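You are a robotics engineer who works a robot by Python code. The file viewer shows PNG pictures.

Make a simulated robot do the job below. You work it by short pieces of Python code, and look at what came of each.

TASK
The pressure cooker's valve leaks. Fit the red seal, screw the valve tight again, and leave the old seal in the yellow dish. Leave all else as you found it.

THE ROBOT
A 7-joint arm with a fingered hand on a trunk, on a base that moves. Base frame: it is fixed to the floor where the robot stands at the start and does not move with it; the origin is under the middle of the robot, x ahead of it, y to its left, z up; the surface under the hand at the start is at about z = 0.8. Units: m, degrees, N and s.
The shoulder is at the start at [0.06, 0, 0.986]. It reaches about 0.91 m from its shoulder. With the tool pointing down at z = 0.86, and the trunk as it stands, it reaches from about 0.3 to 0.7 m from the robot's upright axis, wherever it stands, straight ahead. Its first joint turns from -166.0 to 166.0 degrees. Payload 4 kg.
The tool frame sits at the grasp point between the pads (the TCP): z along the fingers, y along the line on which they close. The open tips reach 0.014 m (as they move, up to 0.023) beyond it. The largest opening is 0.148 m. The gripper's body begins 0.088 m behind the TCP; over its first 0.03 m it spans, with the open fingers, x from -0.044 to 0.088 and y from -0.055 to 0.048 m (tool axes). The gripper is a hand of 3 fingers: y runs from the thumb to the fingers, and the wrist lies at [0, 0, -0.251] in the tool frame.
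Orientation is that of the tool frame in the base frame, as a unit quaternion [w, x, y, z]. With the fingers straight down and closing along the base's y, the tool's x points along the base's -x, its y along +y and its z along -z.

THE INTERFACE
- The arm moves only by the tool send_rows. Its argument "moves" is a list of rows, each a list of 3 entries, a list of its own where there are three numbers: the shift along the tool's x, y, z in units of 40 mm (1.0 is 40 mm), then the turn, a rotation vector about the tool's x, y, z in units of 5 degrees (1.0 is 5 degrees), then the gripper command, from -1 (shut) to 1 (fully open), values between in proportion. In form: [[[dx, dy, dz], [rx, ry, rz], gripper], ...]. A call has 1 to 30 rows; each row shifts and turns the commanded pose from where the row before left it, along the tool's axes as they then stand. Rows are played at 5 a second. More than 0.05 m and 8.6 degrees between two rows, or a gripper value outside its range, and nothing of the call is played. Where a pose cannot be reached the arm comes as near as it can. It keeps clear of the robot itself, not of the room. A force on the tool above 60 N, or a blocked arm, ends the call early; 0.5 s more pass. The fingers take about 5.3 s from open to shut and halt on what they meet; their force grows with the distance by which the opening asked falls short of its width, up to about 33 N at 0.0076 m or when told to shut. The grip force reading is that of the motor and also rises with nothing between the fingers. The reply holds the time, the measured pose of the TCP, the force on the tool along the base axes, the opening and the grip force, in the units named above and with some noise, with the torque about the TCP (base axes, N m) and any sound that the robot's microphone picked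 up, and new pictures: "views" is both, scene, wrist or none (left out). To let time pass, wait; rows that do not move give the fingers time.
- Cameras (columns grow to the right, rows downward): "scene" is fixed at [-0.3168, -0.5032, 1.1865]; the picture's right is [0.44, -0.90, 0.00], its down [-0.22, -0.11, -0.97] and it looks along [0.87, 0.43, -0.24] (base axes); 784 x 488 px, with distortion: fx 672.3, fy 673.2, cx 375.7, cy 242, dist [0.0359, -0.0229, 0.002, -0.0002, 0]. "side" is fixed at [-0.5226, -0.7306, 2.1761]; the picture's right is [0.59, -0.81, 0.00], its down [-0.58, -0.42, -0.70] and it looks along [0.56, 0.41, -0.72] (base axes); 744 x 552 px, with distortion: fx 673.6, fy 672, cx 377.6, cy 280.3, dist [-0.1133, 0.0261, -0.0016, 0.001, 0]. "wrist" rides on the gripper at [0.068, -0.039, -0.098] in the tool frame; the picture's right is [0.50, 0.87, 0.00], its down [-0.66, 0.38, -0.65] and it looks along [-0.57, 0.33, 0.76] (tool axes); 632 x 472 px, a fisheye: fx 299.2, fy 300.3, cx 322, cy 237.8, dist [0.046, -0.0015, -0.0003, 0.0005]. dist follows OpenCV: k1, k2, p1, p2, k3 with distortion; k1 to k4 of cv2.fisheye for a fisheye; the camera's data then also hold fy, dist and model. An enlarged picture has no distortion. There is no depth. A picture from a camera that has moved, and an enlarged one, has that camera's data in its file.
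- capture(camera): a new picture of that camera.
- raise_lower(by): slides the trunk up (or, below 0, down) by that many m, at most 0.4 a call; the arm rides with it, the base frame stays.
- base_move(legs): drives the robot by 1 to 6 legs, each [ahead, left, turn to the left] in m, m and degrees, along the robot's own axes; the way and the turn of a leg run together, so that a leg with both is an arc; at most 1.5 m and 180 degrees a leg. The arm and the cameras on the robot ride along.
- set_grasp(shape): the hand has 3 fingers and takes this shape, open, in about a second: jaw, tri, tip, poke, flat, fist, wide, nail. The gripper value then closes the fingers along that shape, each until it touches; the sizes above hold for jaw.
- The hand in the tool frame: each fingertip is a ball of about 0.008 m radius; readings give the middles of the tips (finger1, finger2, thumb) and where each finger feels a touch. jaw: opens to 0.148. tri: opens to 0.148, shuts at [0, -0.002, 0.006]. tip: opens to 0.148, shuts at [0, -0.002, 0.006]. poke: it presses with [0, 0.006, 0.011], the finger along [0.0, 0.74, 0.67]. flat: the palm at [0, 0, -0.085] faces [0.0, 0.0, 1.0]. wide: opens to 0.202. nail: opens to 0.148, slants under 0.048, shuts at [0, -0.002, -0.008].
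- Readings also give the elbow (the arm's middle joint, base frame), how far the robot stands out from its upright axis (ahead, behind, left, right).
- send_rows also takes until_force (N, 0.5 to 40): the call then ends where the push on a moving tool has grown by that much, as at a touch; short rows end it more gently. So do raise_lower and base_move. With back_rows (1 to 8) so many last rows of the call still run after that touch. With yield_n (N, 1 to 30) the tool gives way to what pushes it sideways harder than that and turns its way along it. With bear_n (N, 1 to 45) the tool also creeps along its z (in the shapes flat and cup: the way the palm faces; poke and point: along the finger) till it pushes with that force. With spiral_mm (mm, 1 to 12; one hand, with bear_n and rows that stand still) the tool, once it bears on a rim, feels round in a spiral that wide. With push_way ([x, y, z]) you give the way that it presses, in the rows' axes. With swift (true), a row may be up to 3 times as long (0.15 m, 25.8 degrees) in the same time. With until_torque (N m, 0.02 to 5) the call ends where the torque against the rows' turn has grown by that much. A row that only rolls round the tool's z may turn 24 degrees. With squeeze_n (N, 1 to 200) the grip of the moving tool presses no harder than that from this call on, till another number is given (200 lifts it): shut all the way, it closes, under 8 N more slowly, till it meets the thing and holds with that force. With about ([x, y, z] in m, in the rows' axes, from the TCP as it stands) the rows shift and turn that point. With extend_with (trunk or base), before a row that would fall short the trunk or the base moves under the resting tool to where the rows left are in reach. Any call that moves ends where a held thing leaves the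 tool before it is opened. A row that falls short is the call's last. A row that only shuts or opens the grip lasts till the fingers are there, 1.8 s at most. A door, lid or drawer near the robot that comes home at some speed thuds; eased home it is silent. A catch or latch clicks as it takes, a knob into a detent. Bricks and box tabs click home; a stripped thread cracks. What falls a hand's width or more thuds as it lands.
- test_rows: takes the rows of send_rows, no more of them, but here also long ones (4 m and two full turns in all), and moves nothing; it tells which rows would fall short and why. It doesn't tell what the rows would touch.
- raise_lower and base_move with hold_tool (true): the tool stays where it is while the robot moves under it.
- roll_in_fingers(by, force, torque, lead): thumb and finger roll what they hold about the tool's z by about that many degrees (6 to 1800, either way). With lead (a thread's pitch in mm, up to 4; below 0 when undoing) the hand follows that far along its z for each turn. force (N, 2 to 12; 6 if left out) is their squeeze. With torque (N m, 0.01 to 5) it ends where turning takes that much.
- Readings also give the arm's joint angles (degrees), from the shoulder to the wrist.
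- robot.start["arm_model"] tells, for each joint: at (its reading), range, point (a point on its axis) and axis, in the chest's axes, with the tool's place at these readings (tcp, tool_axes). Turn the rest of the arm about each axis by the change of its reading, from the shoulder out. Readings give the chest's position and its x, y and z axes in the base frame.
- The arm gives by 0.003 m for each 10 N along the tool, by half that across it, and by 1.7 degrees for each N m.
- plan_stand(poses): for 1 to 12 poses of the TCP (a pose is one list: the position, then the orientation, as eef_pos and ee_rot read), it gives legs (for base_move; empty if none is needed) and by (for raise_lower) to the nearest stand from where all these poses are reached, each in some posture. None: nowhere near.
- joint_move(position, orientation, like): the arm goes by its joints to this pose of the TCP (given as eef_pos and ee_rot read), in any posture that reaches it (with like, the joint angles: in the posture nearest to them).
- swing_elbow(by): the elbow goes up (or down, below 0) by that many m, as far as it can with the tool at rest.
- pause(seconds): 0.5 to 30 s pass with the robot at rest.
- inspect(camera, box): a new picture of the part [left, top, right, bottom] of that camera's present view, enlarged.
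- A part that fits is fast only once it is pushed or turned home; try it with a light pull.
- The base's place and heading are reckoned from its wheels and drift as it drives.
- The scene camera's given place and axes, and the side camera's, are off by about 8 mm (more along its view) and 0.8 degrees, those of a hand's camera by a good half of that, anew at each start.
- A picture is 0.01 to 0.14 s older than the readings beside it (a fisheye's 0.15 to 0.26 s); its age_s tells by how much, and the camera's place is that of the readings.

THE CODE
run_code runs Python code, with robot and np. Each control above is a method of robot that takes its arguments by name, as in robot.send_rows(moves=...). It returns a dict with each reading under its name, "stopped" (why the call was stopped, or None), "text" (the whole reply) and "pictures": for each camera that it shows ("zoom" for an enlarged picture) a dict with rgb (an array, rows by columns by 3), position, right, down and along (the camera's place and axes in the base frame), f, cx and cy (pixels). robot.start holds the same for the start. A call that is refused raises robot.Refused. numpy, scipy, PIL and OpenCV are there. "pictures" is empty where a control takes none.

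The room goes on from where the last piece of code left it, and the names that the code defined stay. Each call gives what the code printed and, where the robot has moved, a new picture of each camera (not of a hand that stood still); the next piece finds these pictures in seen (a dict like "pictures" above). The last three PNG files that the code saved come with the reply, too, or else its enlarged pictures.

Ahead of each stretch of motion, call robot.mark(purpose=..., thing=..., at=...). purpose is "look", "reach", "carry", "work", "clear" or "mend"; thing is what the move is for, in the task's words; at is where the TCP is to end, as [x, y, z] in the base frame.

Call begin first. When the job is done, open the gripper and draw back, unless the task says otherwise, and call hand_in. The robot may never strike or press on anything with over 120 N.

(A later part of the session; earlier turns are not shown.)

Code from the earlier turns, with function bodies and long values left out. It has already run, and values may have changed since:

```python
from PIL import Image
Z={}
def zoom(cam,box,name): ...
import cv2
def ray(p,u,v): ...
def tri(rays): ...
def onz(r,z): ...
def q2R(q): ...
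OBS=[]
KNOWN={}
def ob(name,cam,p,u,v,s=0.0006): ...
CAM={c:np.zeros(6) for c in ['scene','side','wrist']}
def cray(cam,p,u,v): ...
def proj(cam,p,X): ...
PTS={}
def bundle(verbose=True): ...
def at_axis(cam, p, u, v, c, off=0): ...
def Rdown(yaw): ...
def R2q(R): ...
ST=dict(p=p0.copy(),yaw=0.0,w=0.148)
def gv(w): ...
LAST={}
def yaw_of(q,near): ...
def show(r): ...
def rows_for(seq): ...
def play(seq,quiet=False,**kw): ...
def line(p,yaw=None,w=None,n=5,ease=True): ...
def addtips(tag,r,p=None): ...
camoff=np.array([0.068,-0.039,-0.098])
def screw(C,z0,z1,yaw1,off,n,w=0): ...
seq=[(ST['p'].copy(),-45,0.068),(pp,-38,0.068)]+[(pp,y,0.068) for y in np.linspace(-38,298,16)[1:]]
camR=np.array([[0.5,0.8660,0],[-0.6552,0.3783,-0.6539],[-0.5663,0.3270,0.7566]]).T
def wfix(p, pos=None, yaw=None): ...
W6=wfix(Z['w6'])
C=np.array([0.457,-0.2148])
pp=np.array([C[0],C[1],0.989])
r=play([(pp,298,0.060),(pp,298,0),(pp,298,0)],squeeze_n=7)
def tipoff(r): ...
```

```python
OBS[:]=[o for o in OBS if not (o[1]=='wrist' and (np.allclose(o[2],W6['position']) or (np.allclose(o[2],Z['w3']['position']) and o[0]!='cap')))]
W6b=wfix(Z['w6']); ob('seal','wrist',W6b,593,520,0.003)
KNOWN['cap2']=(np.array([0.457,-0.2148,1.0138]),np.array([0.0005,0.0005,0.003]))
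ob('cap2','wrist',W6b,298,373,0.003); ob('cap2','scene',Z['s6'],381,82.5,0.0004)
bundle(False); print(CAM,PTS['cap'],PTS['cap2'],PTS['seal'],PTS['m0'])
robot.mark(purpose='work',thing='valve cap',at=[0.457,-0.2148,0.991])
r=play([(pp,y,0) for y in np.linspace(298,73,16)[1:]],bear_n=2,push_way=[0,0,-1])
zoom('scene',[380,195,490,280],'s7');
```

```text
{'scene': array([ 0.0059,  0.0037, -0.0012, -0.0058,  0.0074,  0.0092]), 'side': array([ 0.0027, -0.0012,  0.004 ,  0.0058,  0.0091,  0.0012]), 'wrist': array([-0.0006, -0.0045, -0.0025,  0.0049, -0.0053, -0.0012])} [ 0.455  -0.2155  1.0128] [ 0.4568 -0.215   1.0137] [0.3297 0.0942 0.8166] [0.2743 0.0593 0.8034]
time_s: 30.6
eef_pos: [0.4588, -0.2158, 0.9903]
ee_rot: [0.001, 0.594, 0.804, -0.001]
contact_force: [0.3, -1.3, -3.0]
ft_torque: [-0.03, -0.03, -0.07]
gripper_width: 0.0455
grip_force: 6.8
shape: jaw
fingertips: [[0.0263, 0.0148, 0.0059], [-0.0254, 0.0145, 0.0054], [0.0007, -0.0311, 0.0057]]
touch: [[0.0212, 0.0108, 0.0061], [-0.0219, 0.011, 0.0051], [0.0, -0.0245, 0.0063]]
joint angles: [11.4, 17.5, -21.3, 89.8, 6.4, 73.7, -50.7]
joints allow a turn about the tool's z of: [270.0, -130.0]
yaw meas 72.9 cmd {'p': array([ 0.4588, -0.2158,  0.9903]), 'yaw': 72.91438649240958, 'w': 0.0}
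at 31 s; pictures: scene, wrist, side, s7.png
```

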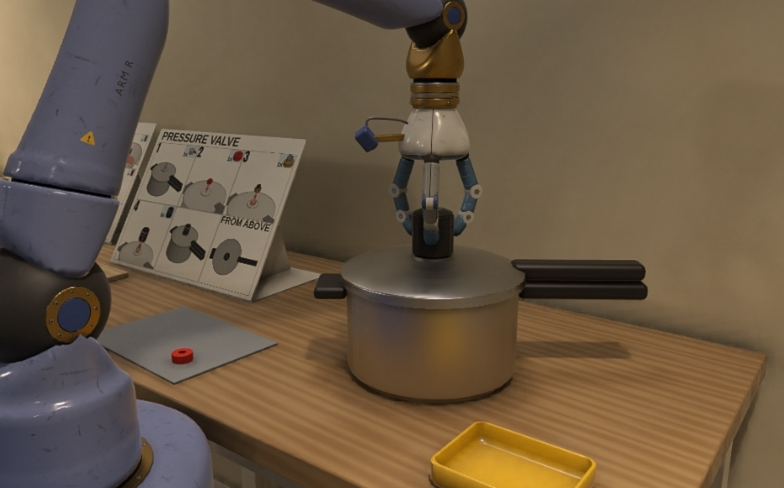

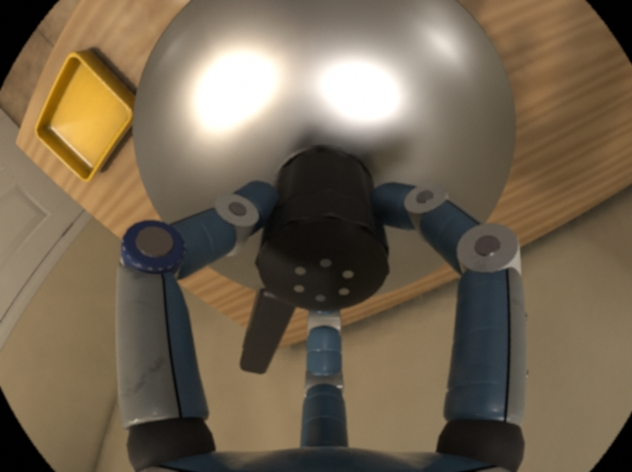

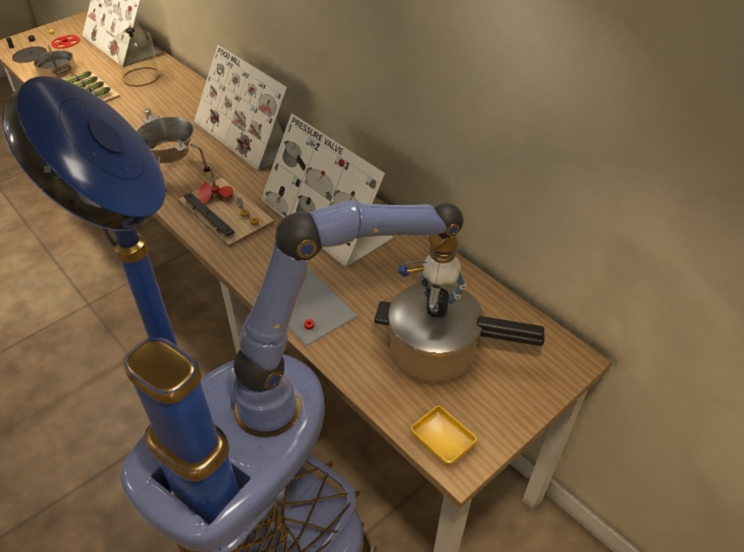

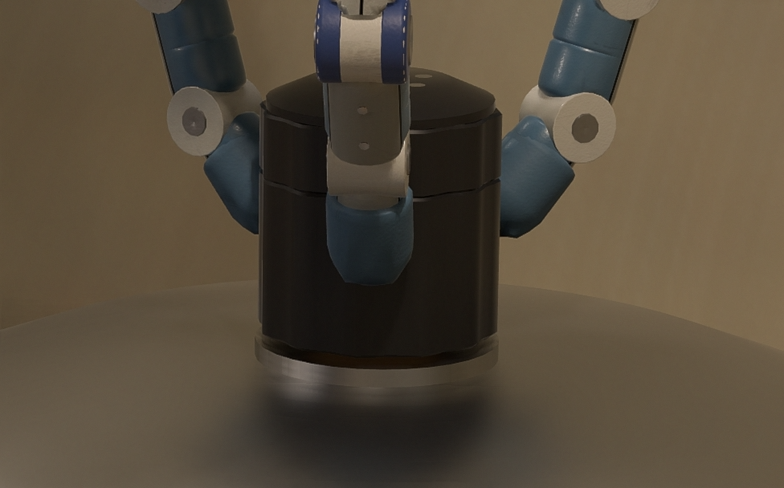

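```python
ST.update(p=np.array([0.457,-0.2148,0.991]),yaw=73.0)
def play(seq,quiet=False,**kw):
    r=robot.send_rows(moves=rows_for(seq),**kw)
    ST.update(p=np.array(seq[-1][0],float),yaw=float(seq[-1][1]),w=float(seq[-1][2]))
    if r['stopped']: print('STOPPED',r['stopped'])
    if 'bear_n' in kw: ST['p'][2]=r['eef_pos'][2]-0.0003*r['contact_force'][2]
    if quiet: LAST.clear(); LAST.update(r)
    else: show(r)
    return r
pp=ST['p'].copy()
r=play([(pp,y,0) for y in np.linspace(73,-47,9)[1:]],bear_n=2,push_way=[0,0,-1])
zoom('scene',[380,195,490,280],'s7');
```

```text
time_s: 32.7
eef_pos: [0.4577, -0.2146, 0.9918]
ee_rot: [-0.001, -0.402, 0.916, 0.0]
contact_force: [-2.9, 1.7, -0.6]
ft_torque: [0.04, 0.02, -0.05]
gripper_width: 0.0451
grip_force: 6.9
shape: jaw
fingertips: [[0.0263, 0.0148, 0.0059], [-0.0262, 0.0154, 0.0062], [0.0007, -0.0311, 0.0057]]
touch: [[0.0222, 0.0103, 0.0057], [-0.0226, 0.0102, 0.0057], [0.0, -0.0253, 0.0062]]
joint angles: [26.1, 16.6, -2.8, 89.7, 0.8, 73.8, -166.2]
joints allow a turn about the tool's z of: [360.0, -10.0]
yaw meas -47.4 cmd {'p': array([ 0.457 , -0.2148,  0.992 ]), 'yaw': -47.0, 'w': 0.0}
at 33 s; pictures: scene, wrist, side, s7.png
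```

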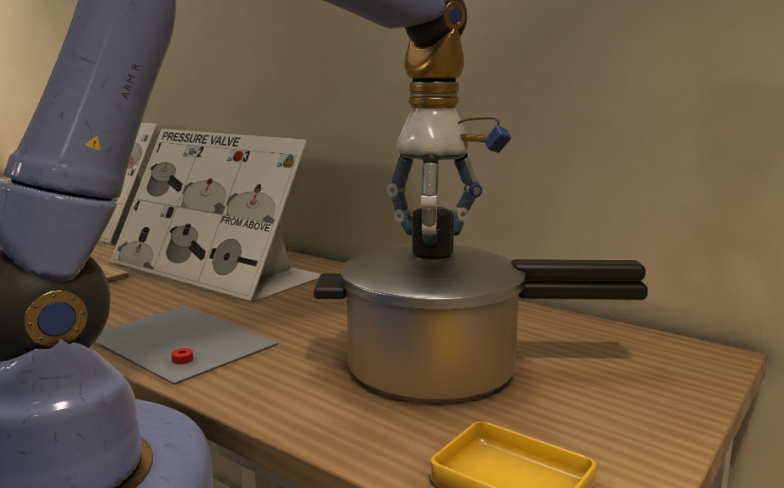

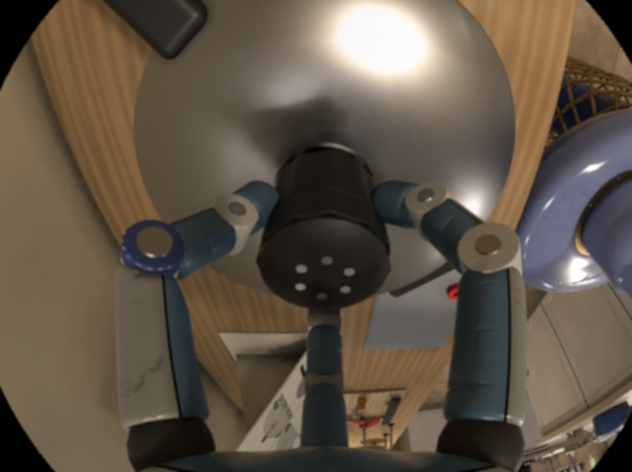

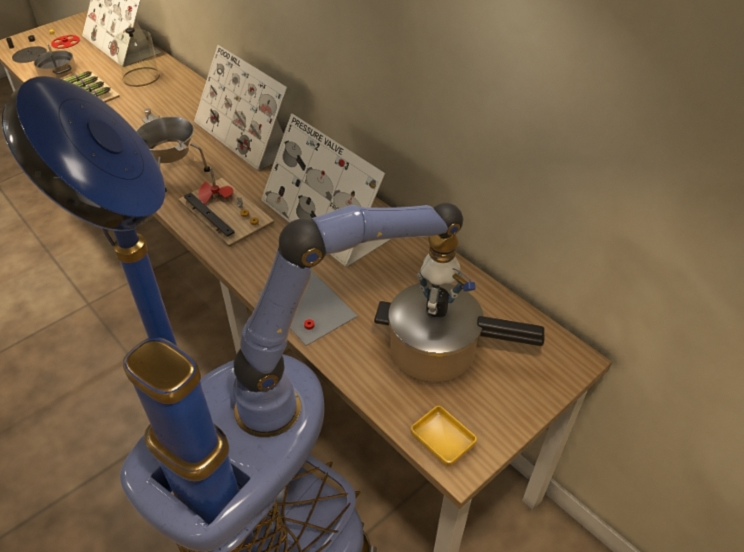

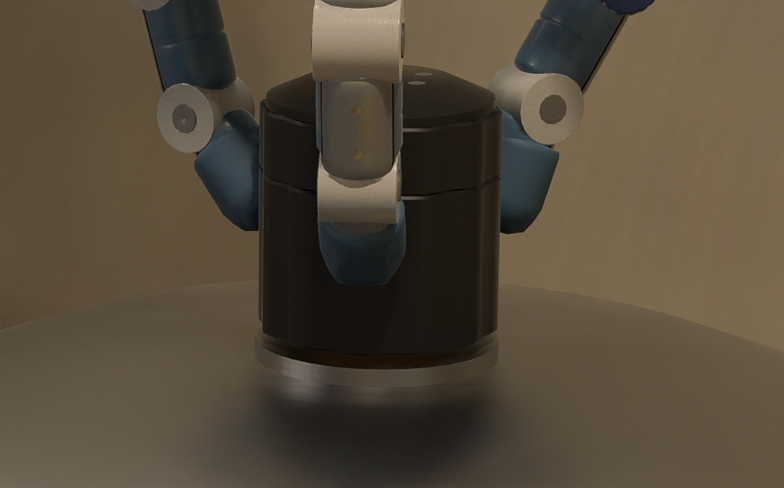

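```python
def rewind(y1,z=0.991,wopen=0.064,sq=7):
    pp=np.array([C[0],C[1],z]); y0=ST['yaw']; sg=np.sign(y1-y0)
    robot.mark(purpose='reach',thing='valve cap',at=list(pp))
    n=int(np.ceil((abs(y1-y0)-7)/23.5))
    seq=[(ST['p'].copy(),y0,wopen),(pp,y0+7*sg,wopen)]+[(pp,y,wopen) for y in np.linspace(y0+7*sg,y1,n+1)[1:]]
    seq+=[(pp,y1,0),(pp,y1,0)]
    r=play(seq,squeeze_n=sq); print(tipoff(r)); return r
r=rewind(298)
rad,off=tipoff(r)
if np.linalg.norm(off)<0.0015 and not r['stopped']:
    pp=ST['p'].copy()
    robot.mark(purpose='work',thing='valve cap',at=[0.457,-0.2148,0.993])
    r=play([(pp,y,0) for y in np.linspace(298,128,11)[1:]],bear_n=2,push_way=[0,0,-1])
zoom('scene',[370,160,500,280],'s7');
```

```text
time_s: 38.8
eef_pos: [0.4576, -0.2144, 0.9897]
ee_rot: [0.001, -0.516, 0.856, 0.0]
contact_force: [0.6, -1.0, -0.6]
mean force: [-0.92, -0.96, 0.2]
ft_torque: [-0.05, -0.01, -0.01]
gripper_width: 0.0461
grip_force: 6.8
shape: jaw
fingertips: [[0.028, 0.0152, 0.0064], [-0.0258, 0.0154, 0.0063], [0.0005, -0.0303, 0.0055]]
touch: [[0.0233, 0.0158, 0.0062], [-0.0202, 0.0128, 0.0057], [-0.0002, -0.0239, 0.0051]]
joint angles: [-14.9, 26.2, -59.6, 89.6, 23.1, 77.5, 160.8]
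joints allow a turn about the tool's z of: [40.0, -350.0]
yaw meas 297.8 cmd {'p': array([ 0.457 , -0.2148,  0.991 ]), 'yaw': 298.0, 'w': 0.0}
(array([0.0318, 0.03  , 0.0303]), array([0.001 , 0.0004]))
time_s: 41.3
eef_pos: [0.4571, -0.2155, 0.994]
ee_rot: [0.0, 0.898, 0.44, -0.001]
contact_force: [-3.5, -1.1, -0.7]
ft_torque: [0.03, -0.01, -0.04]
gripper_width: 0.0452
grip_force: 6.9
shape: jaw
fingertips: [[0.0266, 0.0156, 0.0064], [-0.0273, 0.0142, 0.0063], [-0.0004, -0.0295, 0.0056]]
touch: [[0.0204, 0.013, 0.0067], [-0.0217, 0.011, 0.0069], [-0.0019, -0.0232, 0.0057]]
joint angles: [7.9, 18.0, -26.0, 89.4, 7.8, 74.6, 2.8]
joints allow a turn about the tool's z of: [210.0, -180.0]
yaw meas 127.8 cmd {'p': array([ 0.457 , -0.2148,  0.9942]), 'yaw': 128.0, 'w': 0.0}
at 41 s; pictures: scene, wrist, side, s7.png
```

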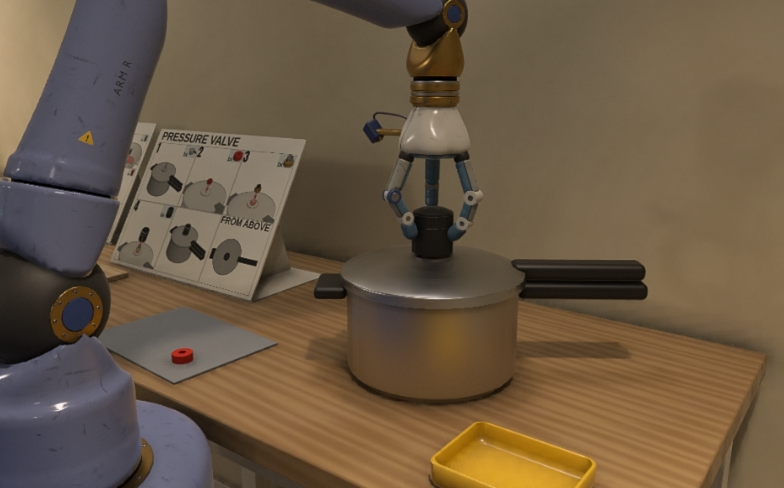

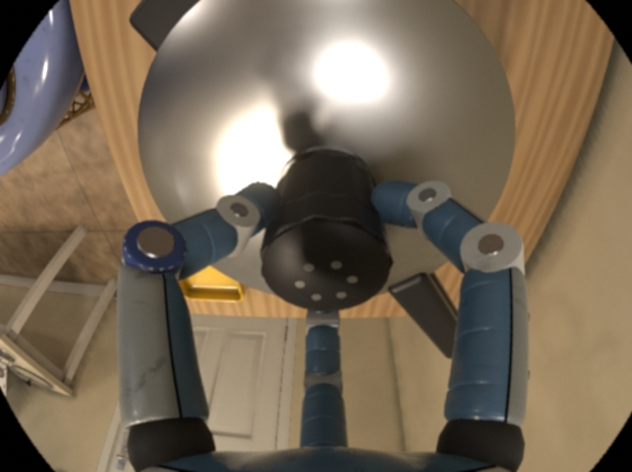

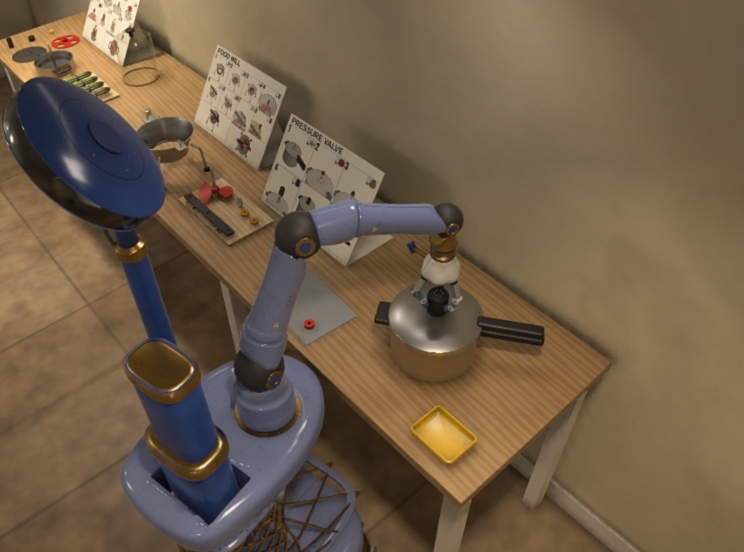

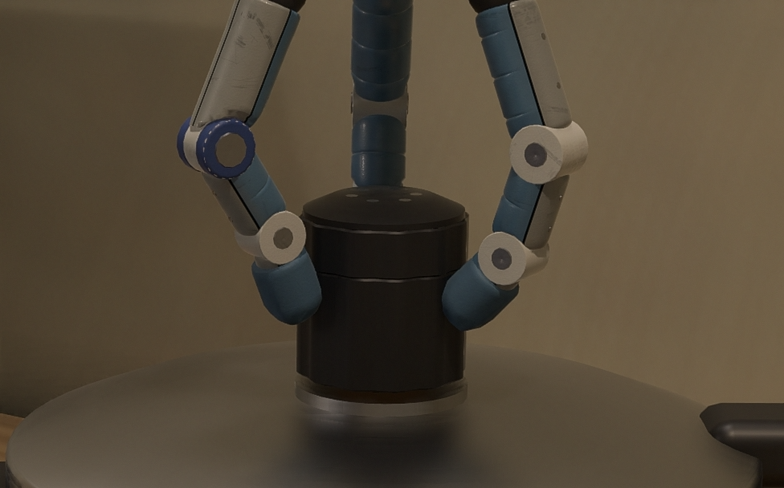

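```python
zoom('scene',[380,195,490,280],'s8')
im=np.hstack([Z['b']['rgb'][40:420,230:530],Z['s6']['rgb'][40:420,230:530],Z['s8']['rgb'][40:420,230:530]])
im=(255*(im/255.)**0.6).astype(np.uint8)
Image.fromarray(cv2.resize(im,None,fx=1.5,fy=1.5,interpolation=cv2.INTER_CUBIC)).save('cmp.png')
```

```text
at 41 s; pictures: s8.png, cmp.png
```

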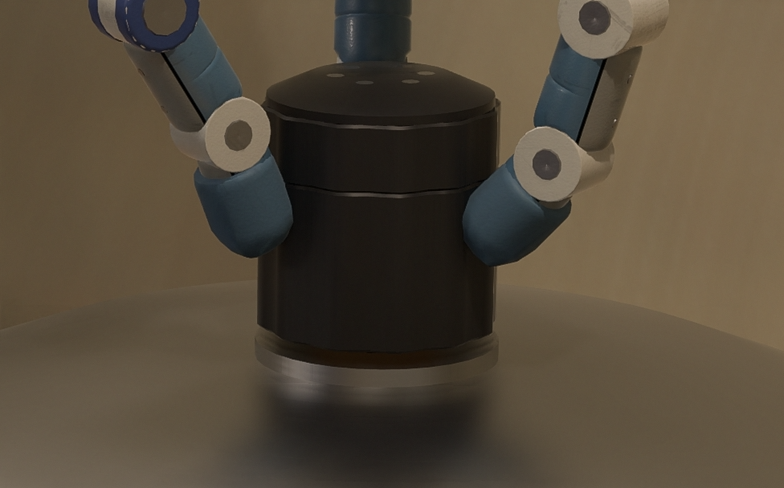

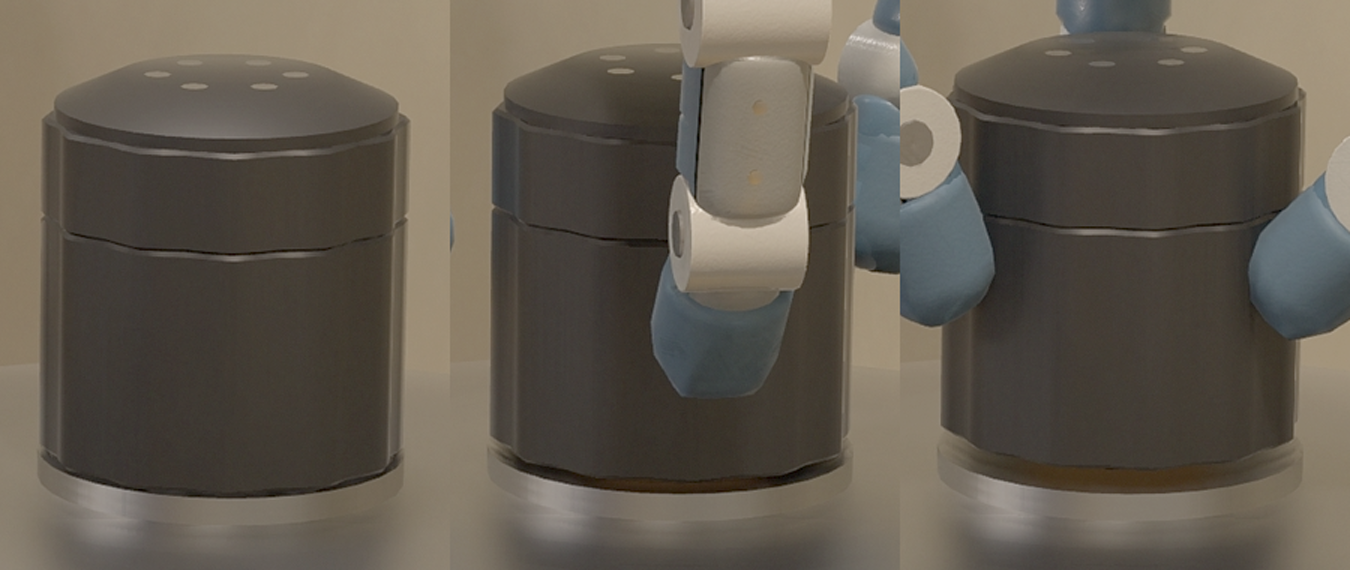

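```python
pp=ST['p'].copy()
r=play([(pp,y,0) for y in np.linspace(128,-47,11)[1:]],bear_n=2,push_way=[0,0,-1])
zoom('scene',[380,195,490,280],'s8');
```

```text
time_s: 43.8
eef_pos: [0.4574, -0.2157, 0.9937]
ee_rot: [0.001, -0.399, 0.917, -0.001]
contact_force: [-0.3, -1.8, -1.8]
ft_torque: [-0.03, 0.04, -0.02]
gripper_width: 0.0452
grip_force: 6.9
shape: jaw
fingertips: [[0.0281, 0.0153, 0.0063], [-0.0265, 0.0149, 0.0058], [-0.0004, -0.0295, 0.0056]]
touch: [[0.0216, 0.0144, 0.0069], [-0.0213, 0.0111, 0.0055], [-0.0013, -0.0254, 0.0061]]
joint angles: [28.9, 16.5, 0.6, 89.5, -0.1, 73.9, -165.3]
joints allow a turn about the tool's z of: [360.0, -10.0]
yaw meas -47.0 cmd {'p': array([ 0.457 , -0.2148,  0.9942]), 'yaw': -47.0, 'w': 0.0}
at 44 s; pictures: scene, wrist, side, s8.png
```

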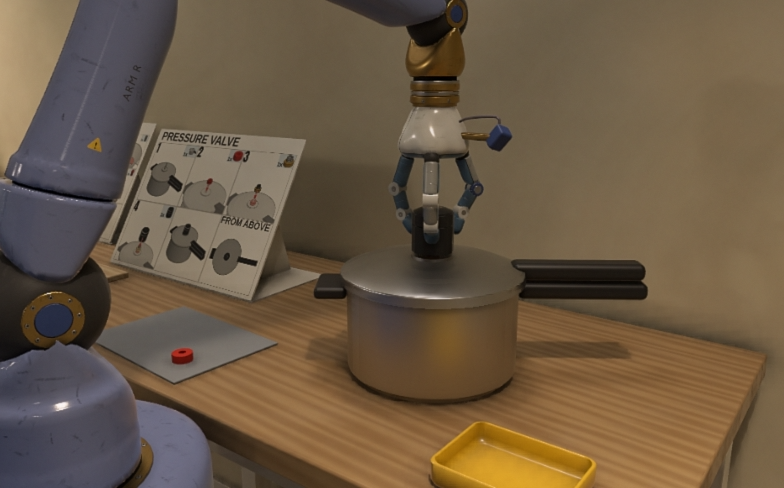

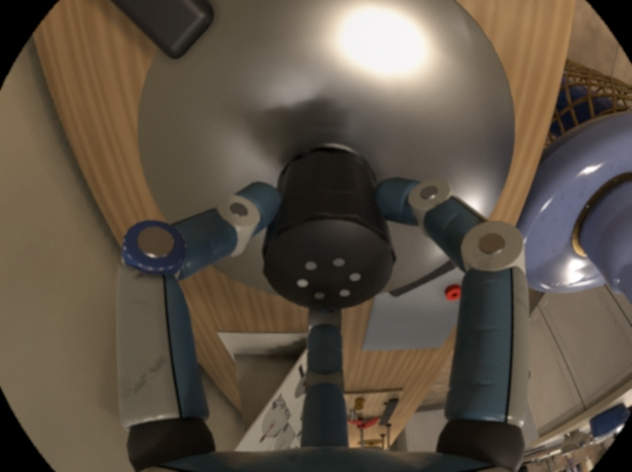

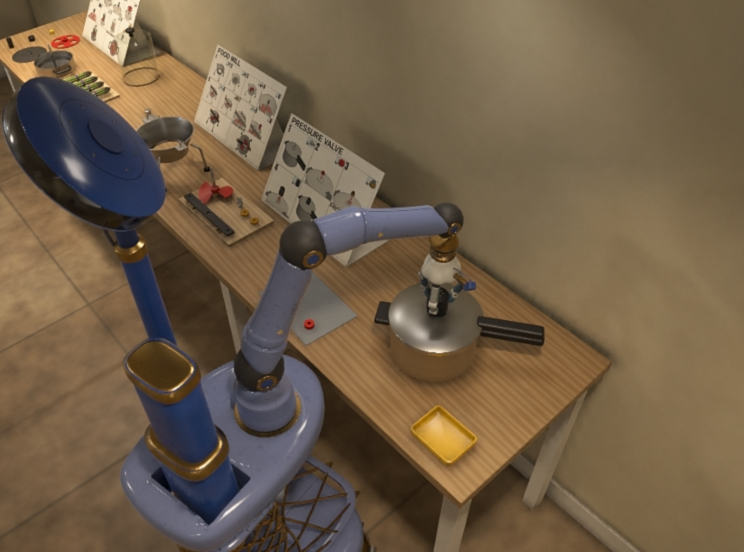

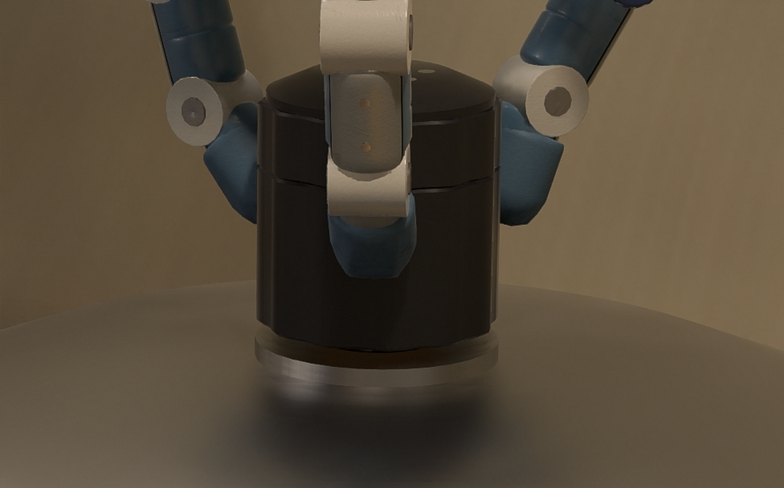

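```python
r=rewind(298,z=0.993)
rad,off=tipoff(r)
if np.linalg.norm(off)<0.0015 and not r['stopped']:
    pp=ST['p'].copy()
    robot.mark(purpose='work',thing='valve cap',at=[0.457,-0.2148,0.996])
    r=play([(pp,y,0) for y in np.linspace(298,128,11)[1:]],bear_n=3,push_way=[0,0,-1])
zoom('scene',[380,195,490,280],'s8');
```

```text
time_s: 50.7
eef_pos: [0.4589, -0.2144, 0.9916]
ee_rot: [0.002, -0.516, 0.856, 0.0]
contact_force: [-1.5, -0.2, -0.7]
mean force: [-0.42, -0.11, -0.35]
ft_torque: [0.02, -0.01, 0.04]
gripper_width: 0.0448
grip_force: 7.1
shape: jaw
fingertips: [[0.0267, 0.0156, 0.0063], [-0.0256, 0.0131, 0.0062], [-0.0004, -0.0295, 0.0056]]
touch: [[0.0222, 0.0131, 0.0055], [-0.0203, 0.0138, 0.0056], [0.0021, -0.0255, 0.006]]
joint angles: [-12.1, 24.1, -54.5, 89.6, 20.1, 76.6, 163.1]
joints allow a turn about the tool's z of: [40.0, -350.0]
yaw meas 297.8 cmd {'p': array([ 0.457 , -0.2148,  0.993 ]), 'yaw': 298.0, 'w': 0.0}
(array([0.0309, 0.0287, 0.0295]), array([0.0013, 0.0002]))
time_s: 53.2
eef_pos: [0.4566, -0.2161, 0.9927]
ee_rot: [0.0, 0.898, 0.44, -0.001]
contact_force: [-5.6, -4.0, -4.2]
ft_torque: [0.0, 0.05, 0.01]
gripper_width: 0.0458
grip_force: 7.1
shape: jaw
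fingertips: [[0.0258, 0.0146, 0.0065], [-0.026, 0.0144, 0.0059], [0.0001, -0.0305, 0.0064]]
touch: [[0.0212, 0.012, 0.0063], [-0.0201, 0.0128, 0.006], [0.0025, -0.0253, 0.0065]]
joint angles: [10.4, 17.5, -22.8, 89.4, 6.9, 74.4, 3.6]
joints allow a turn about the tool's z of: [210.0, -180.0]
yaw meas 127.8 cmd {'p': array([ 0.457 , -0.2148,  0.994 ]), 'yaw': 128.0, 'w': 0.0}
at 53 s; pictures: scene, wrist, side, s8.png
```

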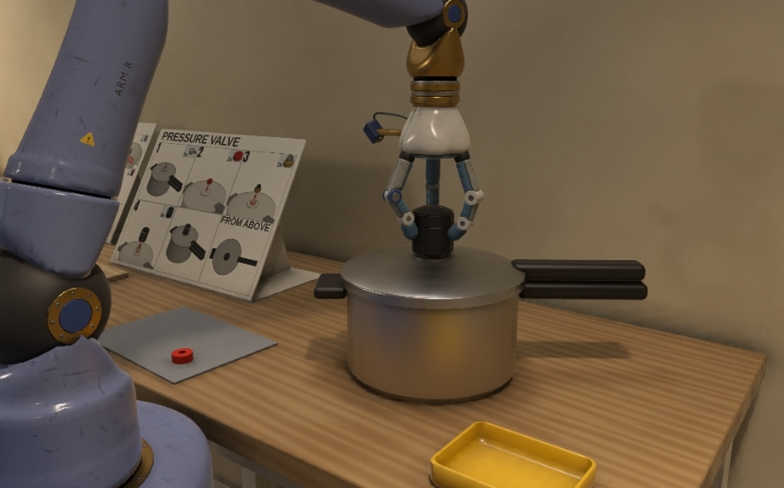

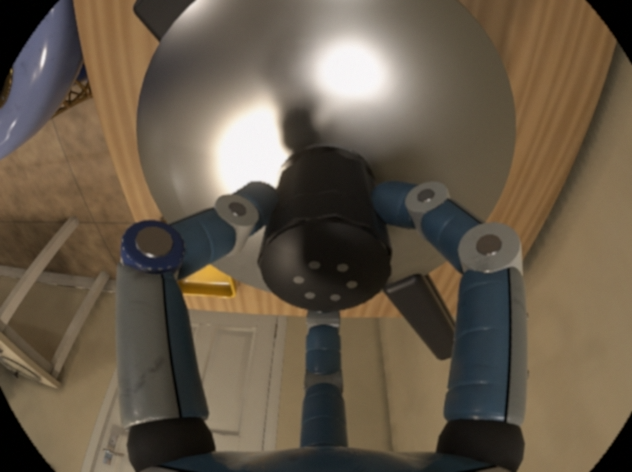

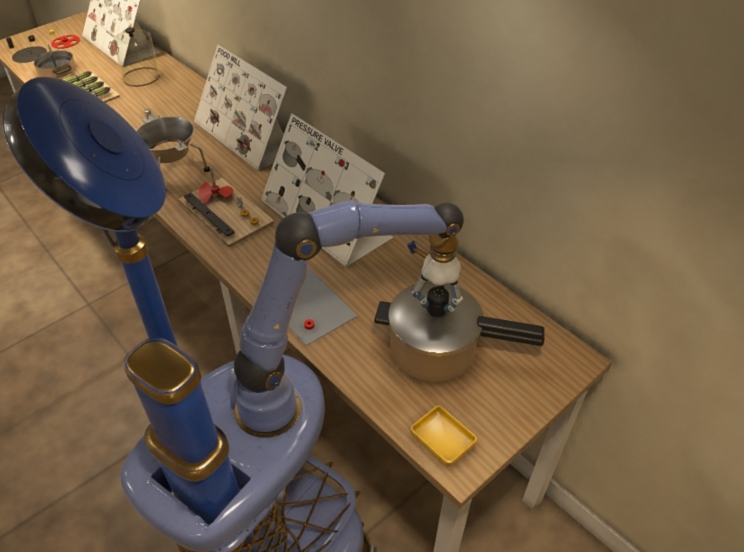

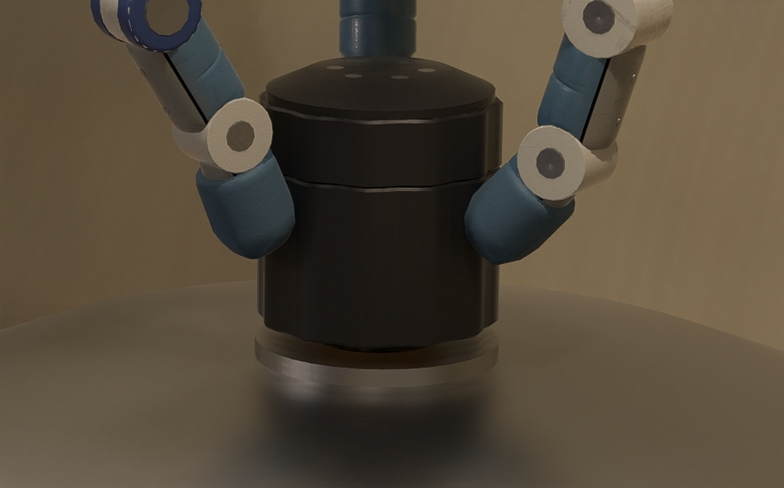

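```python
pp=ST['p'].copy()
r=play([(pp,y,0) for y in np.linspace(128,-47,11)[1:]],bear_n=3,push_way=[0,0,-1])
zoom('scene',[380,195,490,280],'s8');
```

```text
time_s: 55.6
eef_pos: [0.4594, -0.2137, 0.9948]
ee_rot: [0.0, -0.401, 0.916, 0.002]
contact_force: [-0.6, -0.4, -1.5]
ft_torque: [0.02, 0.0, -0.06]
gripper_width: 0.0437
grip_force: 7.1
shape: jaw
fingertips: [[0.0266, 0.0147, 0.007], [-0.0247, 0.0143, 0.0055], [0.0001, -0.0296, 0.0064]]
touch: [[0.0229, 0.0132, 0.0063], [-0.0193, 0.0131, 0.0056], [0.0024, -0.0254, 0.006]]
joint angles: [30.7, 16.7, 3.1, 89.0, -0.9, 74.4, -164.8]
joints allow a turn about the tool's z of: [360.0, -10.0]
yaw meas -47.3 cmd {'p': array([ 0.457 , -0.2148,  0.9952]), 'yaw': -47.0, 'w': 0.0}
at 56 s; pictures: scene, wrist, side, s8.png
```

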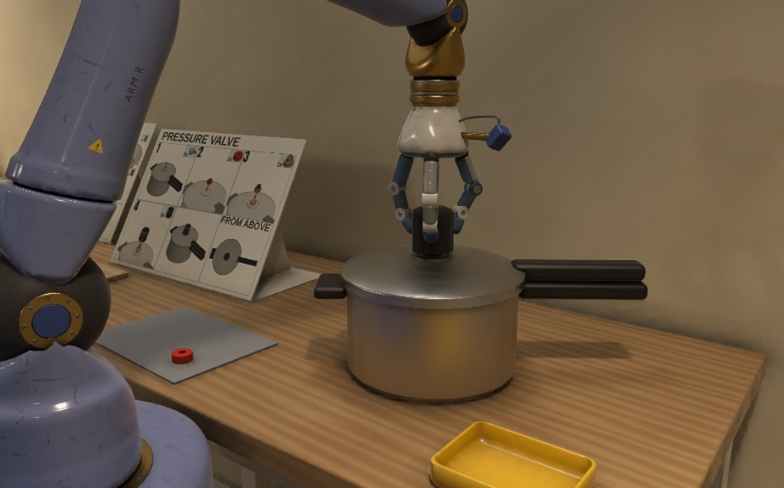

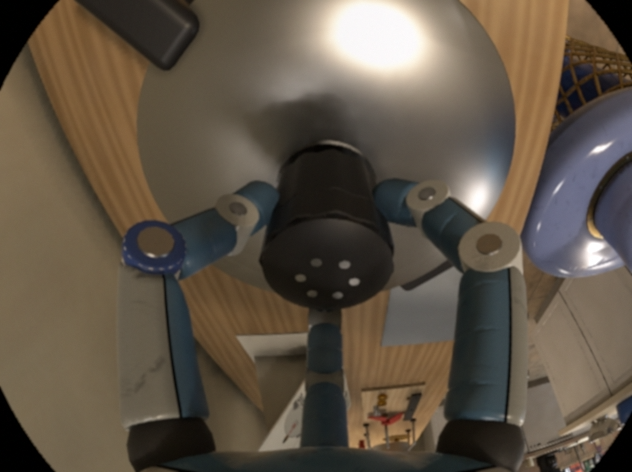

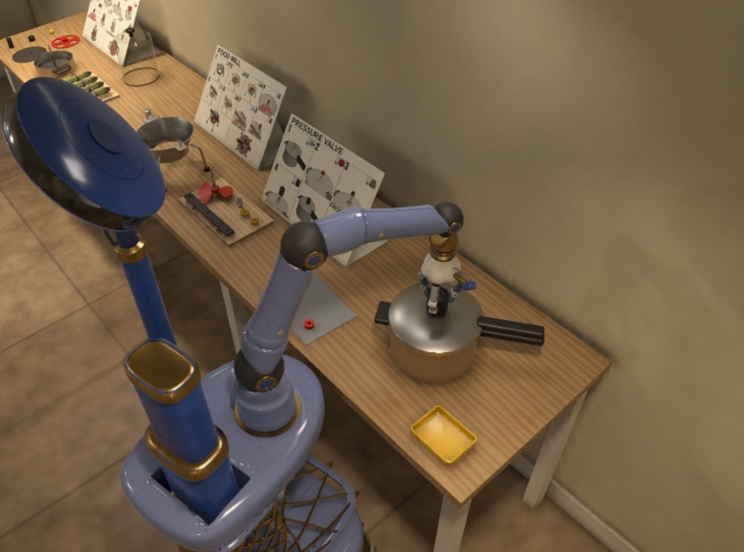

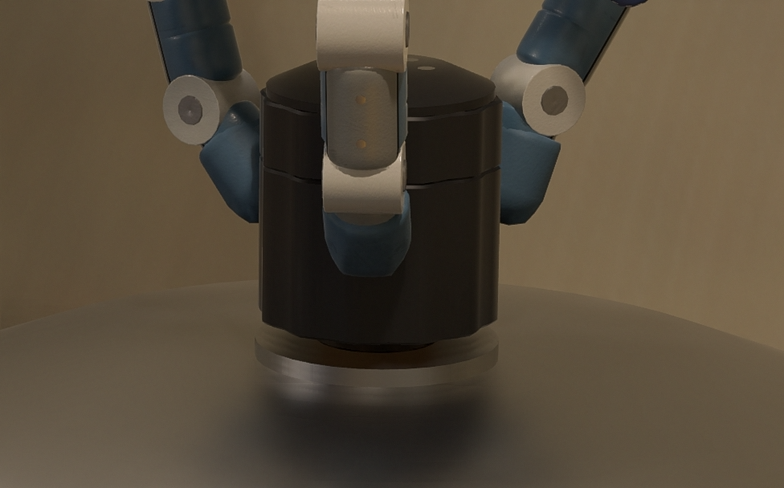

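```python
ST['p'][:2]+=[0.0007,0.0005]
r=rewind(296,z=0.994)
rad,off=tipoff(r)
if np.linalg.norm(off)<0.0016 and not r['stopped']:
    pp=ST['p'].copy()
    robot.mark(purpose='work',thing='valve cap',at=[0.457,-0.2148,0.997])
    r=play([(pp,y,0) for y in np.linspace(296,128,11)[1:]],bear_n=3,push_way=[0,0,-1])
zoom('scene',[370,160,500,280],'s8');
```

```text
time_s: 62.0
eef_pos: [0.458, -0.2144, 0.9935]
ee_rot: [0.002, -0.531, 0.847, 0.001]
contact_force: [-0.1, -0.5, 0.7]
mean force: [0.45, 0.18, 0.21]
ft_torque: [-0.08, -0.03, -0.01]
gripper_width: 0.0452
grip_force: 7.5
shape: jaw
fingertips: [[0.0273, 0.0153, 0.0066], [-0.0263, 0.0164, 0.0061], [-0.0009, -0.0294, 0.0061]]
touch: [[0.0231, 0.0118, 0.0061], [-0.0226, 0.0111, 0.0055], [0.0002, -0.0246, 0.0055]]
joint angles: [-9.2, 22.7, -50.3, 89.3, 18.1, 76.5, 162.7]
joints allow a turn about the tool's z of: [40.0, -350.0]
yaw meas 295.8 cmd {'p': array([ 0.457 , -0.2148,  0.994 ]), 'yaw': 296.0, 'w': 0.0}
(array([0.0313, 0.031 , 0.0294]), array([0.0002, 0.0012]))
time_s: 64.5
eef_pos: [0.4553, -0.2152, 0.9977]
ee_rot: [0.002, 0.897, 0.441, 0.0]
contact_force: [-1.1, -0.2, 0.2]
ft_torque: [-0.01, 0.01, 0.01]
gripper_width: 0.0452
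grip_force: 7.2
shape: jaw
fingertips: [[0.0273, 0.0153, 0.0066], [-0.0263, 0.0164, 0.0061], [-0.0009, -0.0294, 0.0061]]
touch: [[0.0227, 0.0124, 0.0059], [-0.022, 0.012, 0.0055], [-0.0004, -0.024, 0.0059]]
joint angles: [12.1, 17.1, -20.6, 89.0, 6.0, 74.8, 4.3]
joints allow a turn about the tool's z of: [210.0, -180.0]
yaw meas 127.6 cmd {'p': array([ 0.457 , -0.2148,  0.9976]), 'yaw': 128.0, 'w': 0.0}
at 65 s; pictures: scene, wrist, side, s8.png
```

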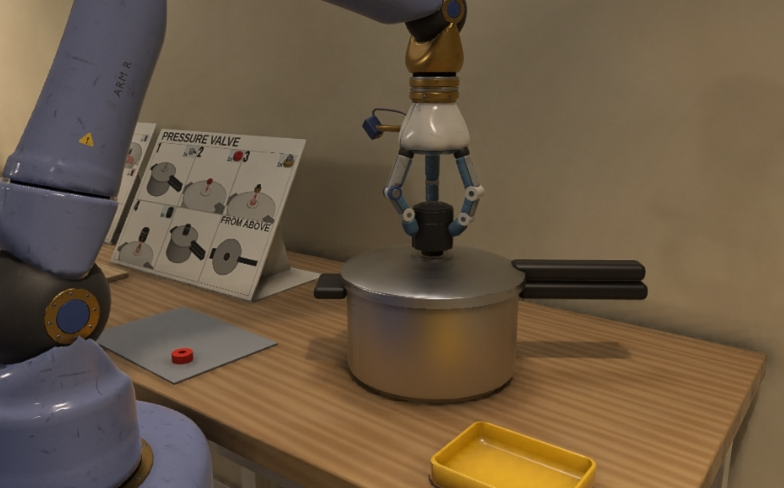

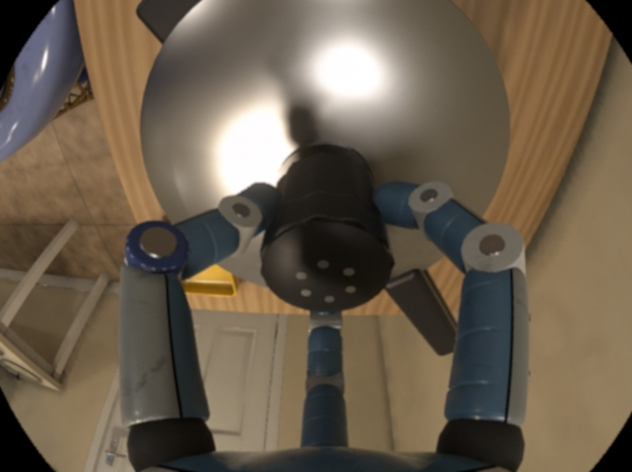

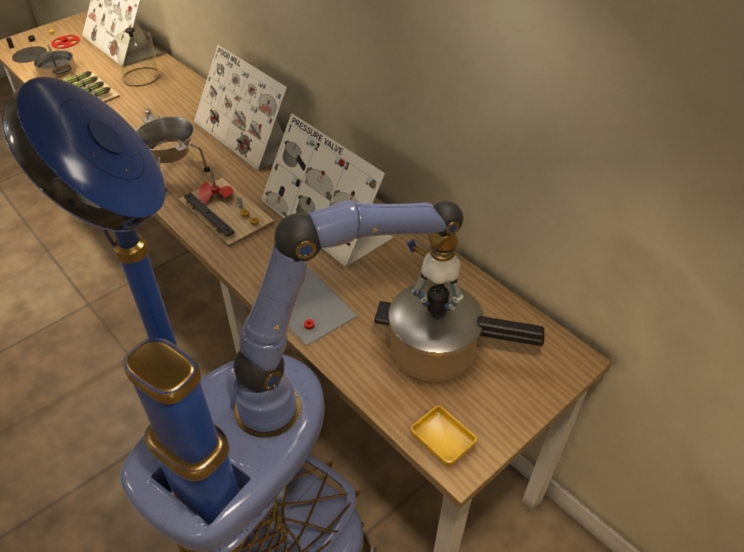

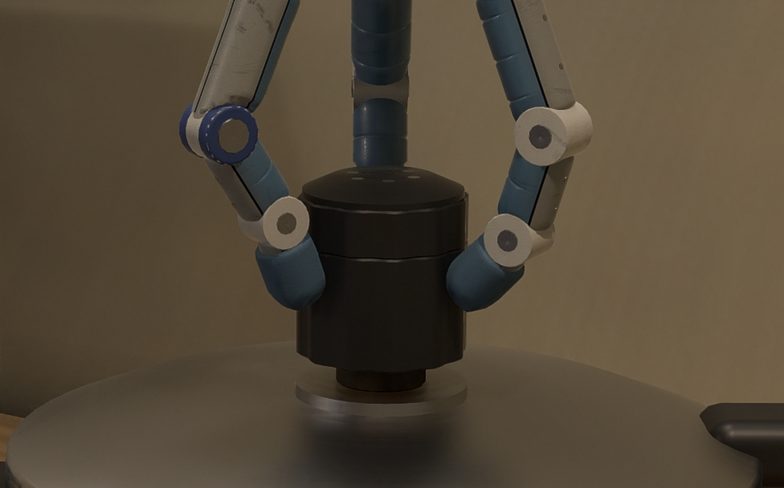

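```python
def path(wps,yaw=None,w=None,vmax=0.036,acc=0.009,rad=0.04,v0=0.0,v1=0.0,wspan=(0,1),yspan=(0,1)):
    P=[ST['p'].copy()]+[np.array(a,float) for a in wps]
    pts=[P[0]]
    for i in range(1,len(P)-1):
        a,b,c=P[i-1],P[i],P[i+1]; la,lc=np.linalg.norm(a-b),np.linalg.norm(c-b)
        rr=rad[i-1] if np.ndim(rad) else rad
        ra=min(rr,la*(0.95 if i==1 else 0.5)); rc=min(rr*1.5,lc*0.5) if i<len(P)-2 else min(rr,lc*0.95)
        A=b+(a-b)/la*ra; B=b+(c-b)/lc*rc
        for t in np.linspace(0,1,15): pts.append((1-t)**2*A+2*t*(1-t)*b+t*t*B)
    pts.append(P[-1]); pts=np.array(pts)
    s=np.r_[0,np.cumsum(np.linalg.norm(np.diff(pts,axis=0),axis=1))]; L=s[-1]
    ss=np.linspace(0,L,2001); sm=(ss[1:]+ss[:-1])/2
    v=np.minimum(vmax,np.minimum(np.sqrt(v0**2+2*acc*sm),np.sqrt(v1**2+2*acc*(L-sm))))
    T=np.r_[0,np.cumsum(np.diff(ss)/v)]
    yaw=ST['yaw'] if yaw is None else yaw; w=ST['w'] if w is None else w
    n=max(int(np.ceil(T[-1])),int(np.ceil(abs(yaw-ST['yaw'])/8.4/(yspan[1]-yspan[0]))))
    out=[]
    for k in range(1,n+1):
        sk=np.interp(k/n*T[-1],T,ss); f=lambda sp: float(np.clip((k/n-sp[0])/(sp[1]-sp[0]),0,1))
        out.append((np.array([np.interp(sk,s,pts[:,j]) for j in range(3)]),ST['yaw']+(yaw-ST['yaw'])*f(yspan),ST['w']+(w-ST['w'])*f(wspan)))
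    return out
robot.mark(purpose='carry',thing='valve cap',at=[0.43,0.195,0.835])
r=play(path([[0.457,-0.2148,1.056]],vmax=0.012,acc=0.004))
zoom('scene',[385,180,485,270],'s9');zoom('side',[405,270,475,330],'d6');
```

```text
time_s: 66.6
eef_pos: [0.4578, -0.2159, 1.0558]
ee_rot: [0.001, 0.899, 0.439, 0.0]
contact_force: [-0.2, 0.6, -0.8]
ft_torque: [0.03, -0.01, -0.01]
gripper_width: 0.0447
grip_force: 7.0
shape: jaw
fingertips: [[0.0266, 0.0148, 0.006], [-0.0256, 0.0152, 0.0047], [-0.0004, -0.0307, 0.0064]]
touch: [[0.0232, 0.0113, 0.0057], [-0.0224, 0.0109, 0.006], [0.0002, -0.0239, 0.0063]]
joint angles: [12.4, 16.3, -20.7, 79.7, 5.6, 84.8, 5.1]
joints allow a turn about the tool's z of: [200.0, -180.0]
yaw meas 127.9 cmd {'p': array([ 0.457 , -0.2148,  1.056 ]), 'yaw': 128.0, 'w': 0.0}
at 67 s; pictures: scene, wrist, side, s9.png, d6.png
```

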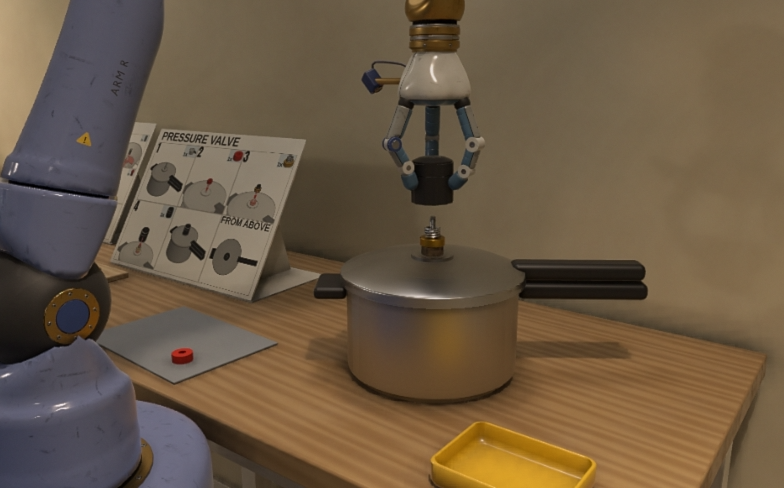

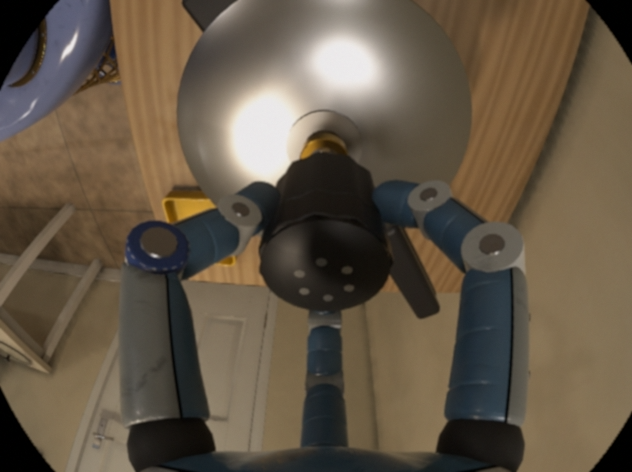

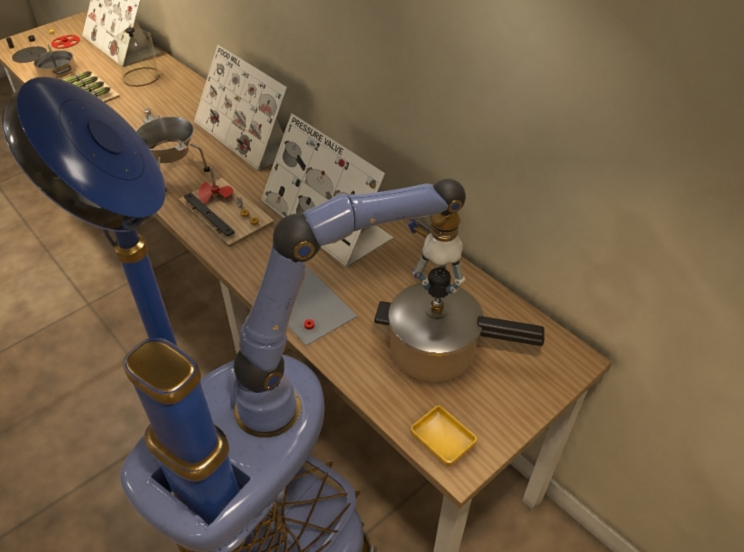

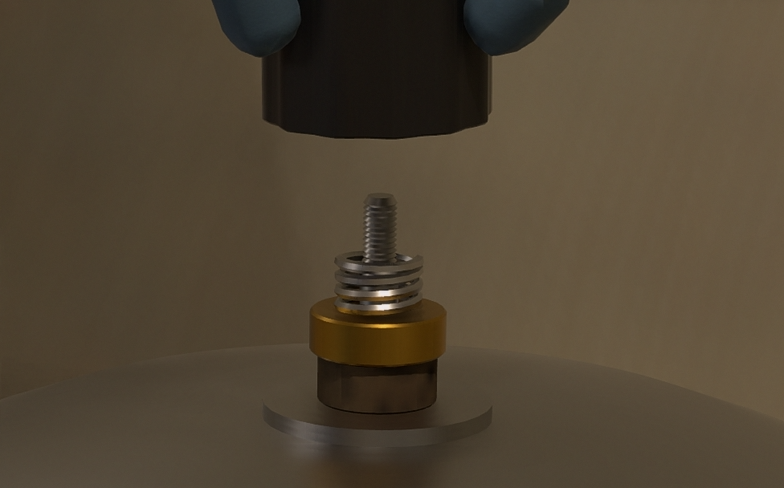

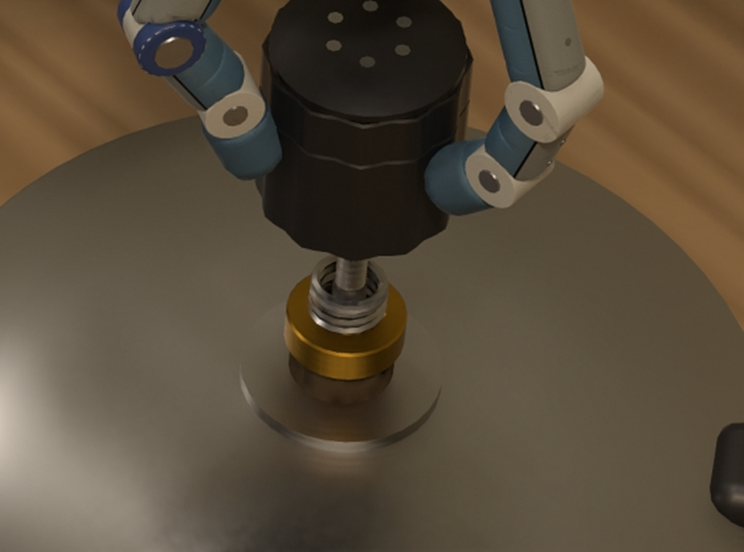

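```python
for nm,u,v,off in [('stemtop',380,196,0),('stemL',363,220,0),('stemR',397,220,0),('springtop',379,259,0),('spL',335,280,0),('spR',424,280,0),('brL',309,330,0),('brR',447,330,0),('brtop',378,324,-0.016),('brbot',378,366,-0.016),('seL',317,385,0),('seR',437,385,0),('sebot',377,413,-0.014),('flange top',377,430,-0.027),('capbot',377,138,-0.0265),('capL',262,100,0),('capR',492,100,0)]:
    print(nm,at_axis('scene',Z['s9'],u,v,C,off))
zoom('wrist',[270,95,380,185],'w7')
CAPXY=np.array([0.43,0.195])
seq=path([[0.44,0.10,1.056],[CAPXY[0],CAPXY[1],0.93],[CAPXY[0],CAPXY[1],0.846]],rad=[0.13,0.05])
print(len(seq))
r=play(seq)
zoom('scene',[130,250,260,375],'s10');zoom('wrist',[150,100,330,280],'w8');
```

```text
stemtop (array([ 0.457 , -0.2147,  1.0051]), 9.927441522452243e-05)
stemL (array([ 0.4556, -0.2111,  0.9994]), 0.00393577066782595)
stemR (array([ 0.4584, -0.2184,  0.9995]), -0.003892089695535306)
springtop (array([ 0.457 , -0.2147,  0.9902]), 0.00012215420949677645)
spL (array([ 0.4534, -0.2052,  0.9851]), 0.010236105079452296)
spR (array([ 0.4607, -0.2245,  0.9853]), -0.01033992585856475)
brL (array([ 0.4512, -0.1997,  0.973 ]), 0.016153857891626006)
brR (array([ 0.4626, -0.2296,  0.9735]), -0.015863503467698246)
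brtop (array([ 0.442 , -0.2204,  0.9787]), 0.00013592875858777984)
brbot (array([ 0.442 , -0.2205,  0.9688]), -9.501244774079778e-07)
seL (array([ 0.452 , -0.2016,  0.9598]), 0.014163228657274596)
seR (array([ 0.4619, -0.2277,  0.9602]), -0.013785862843505524)
sebot (array([ 0.4439, -0.2197,  0.9571]), 7.394668449972608e-05)
flange top (array([ 0.4318, -0.2244,  0.9567]), 1.7792592682404004e-05)
capbot (array([ 0.4319, -0.2234,  1.024 ]), 0.0009447530475119384)
capL (array([ 0.4472, -0.1892,  1.0274]), 0.027432691244960294)
capR (array([ 0.4659, -0.2382,  1.0278]), -0.025094643197681645)
19
time_s: 70.7
eef_pos: [0.4292, 0.1944, 0.8461]
ee_rot: [-0.001, 0.899, 0.439, 0.0]
contact_force: [-0.1, 0.3, -1.0]
ft_torque: [0.01, 0.04, 0.0]
gripper_width: 0.0447
grip_force: 7.0
shape: jaw
fingertips: [[0.0266, 0.0148, 0.006], [-0.0256, 0.0152, 0.0047], [-0.0004, -0.0307, 0.0064]]
touch: [[0.0227, 0.0116, 0.0056], [-0.0222, 0.0113, 0.0061], [0.0004, -0.0254, 0.0063]]
joint angles: [-24.8, 20.7, 3.4, 111.4, -1.4, 47.9, 66.9]
joints allow a turn about the tool's z of: [160.0, -290.0]
yaw meas 127.9 cmd {'p': array([0.43 , 0.195, 0.846]), 'yaw': 128.0, 'w': 0.0}
at 71 s; pictures: scene, wrist, side, w7.png, s10.png, w8.png
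```

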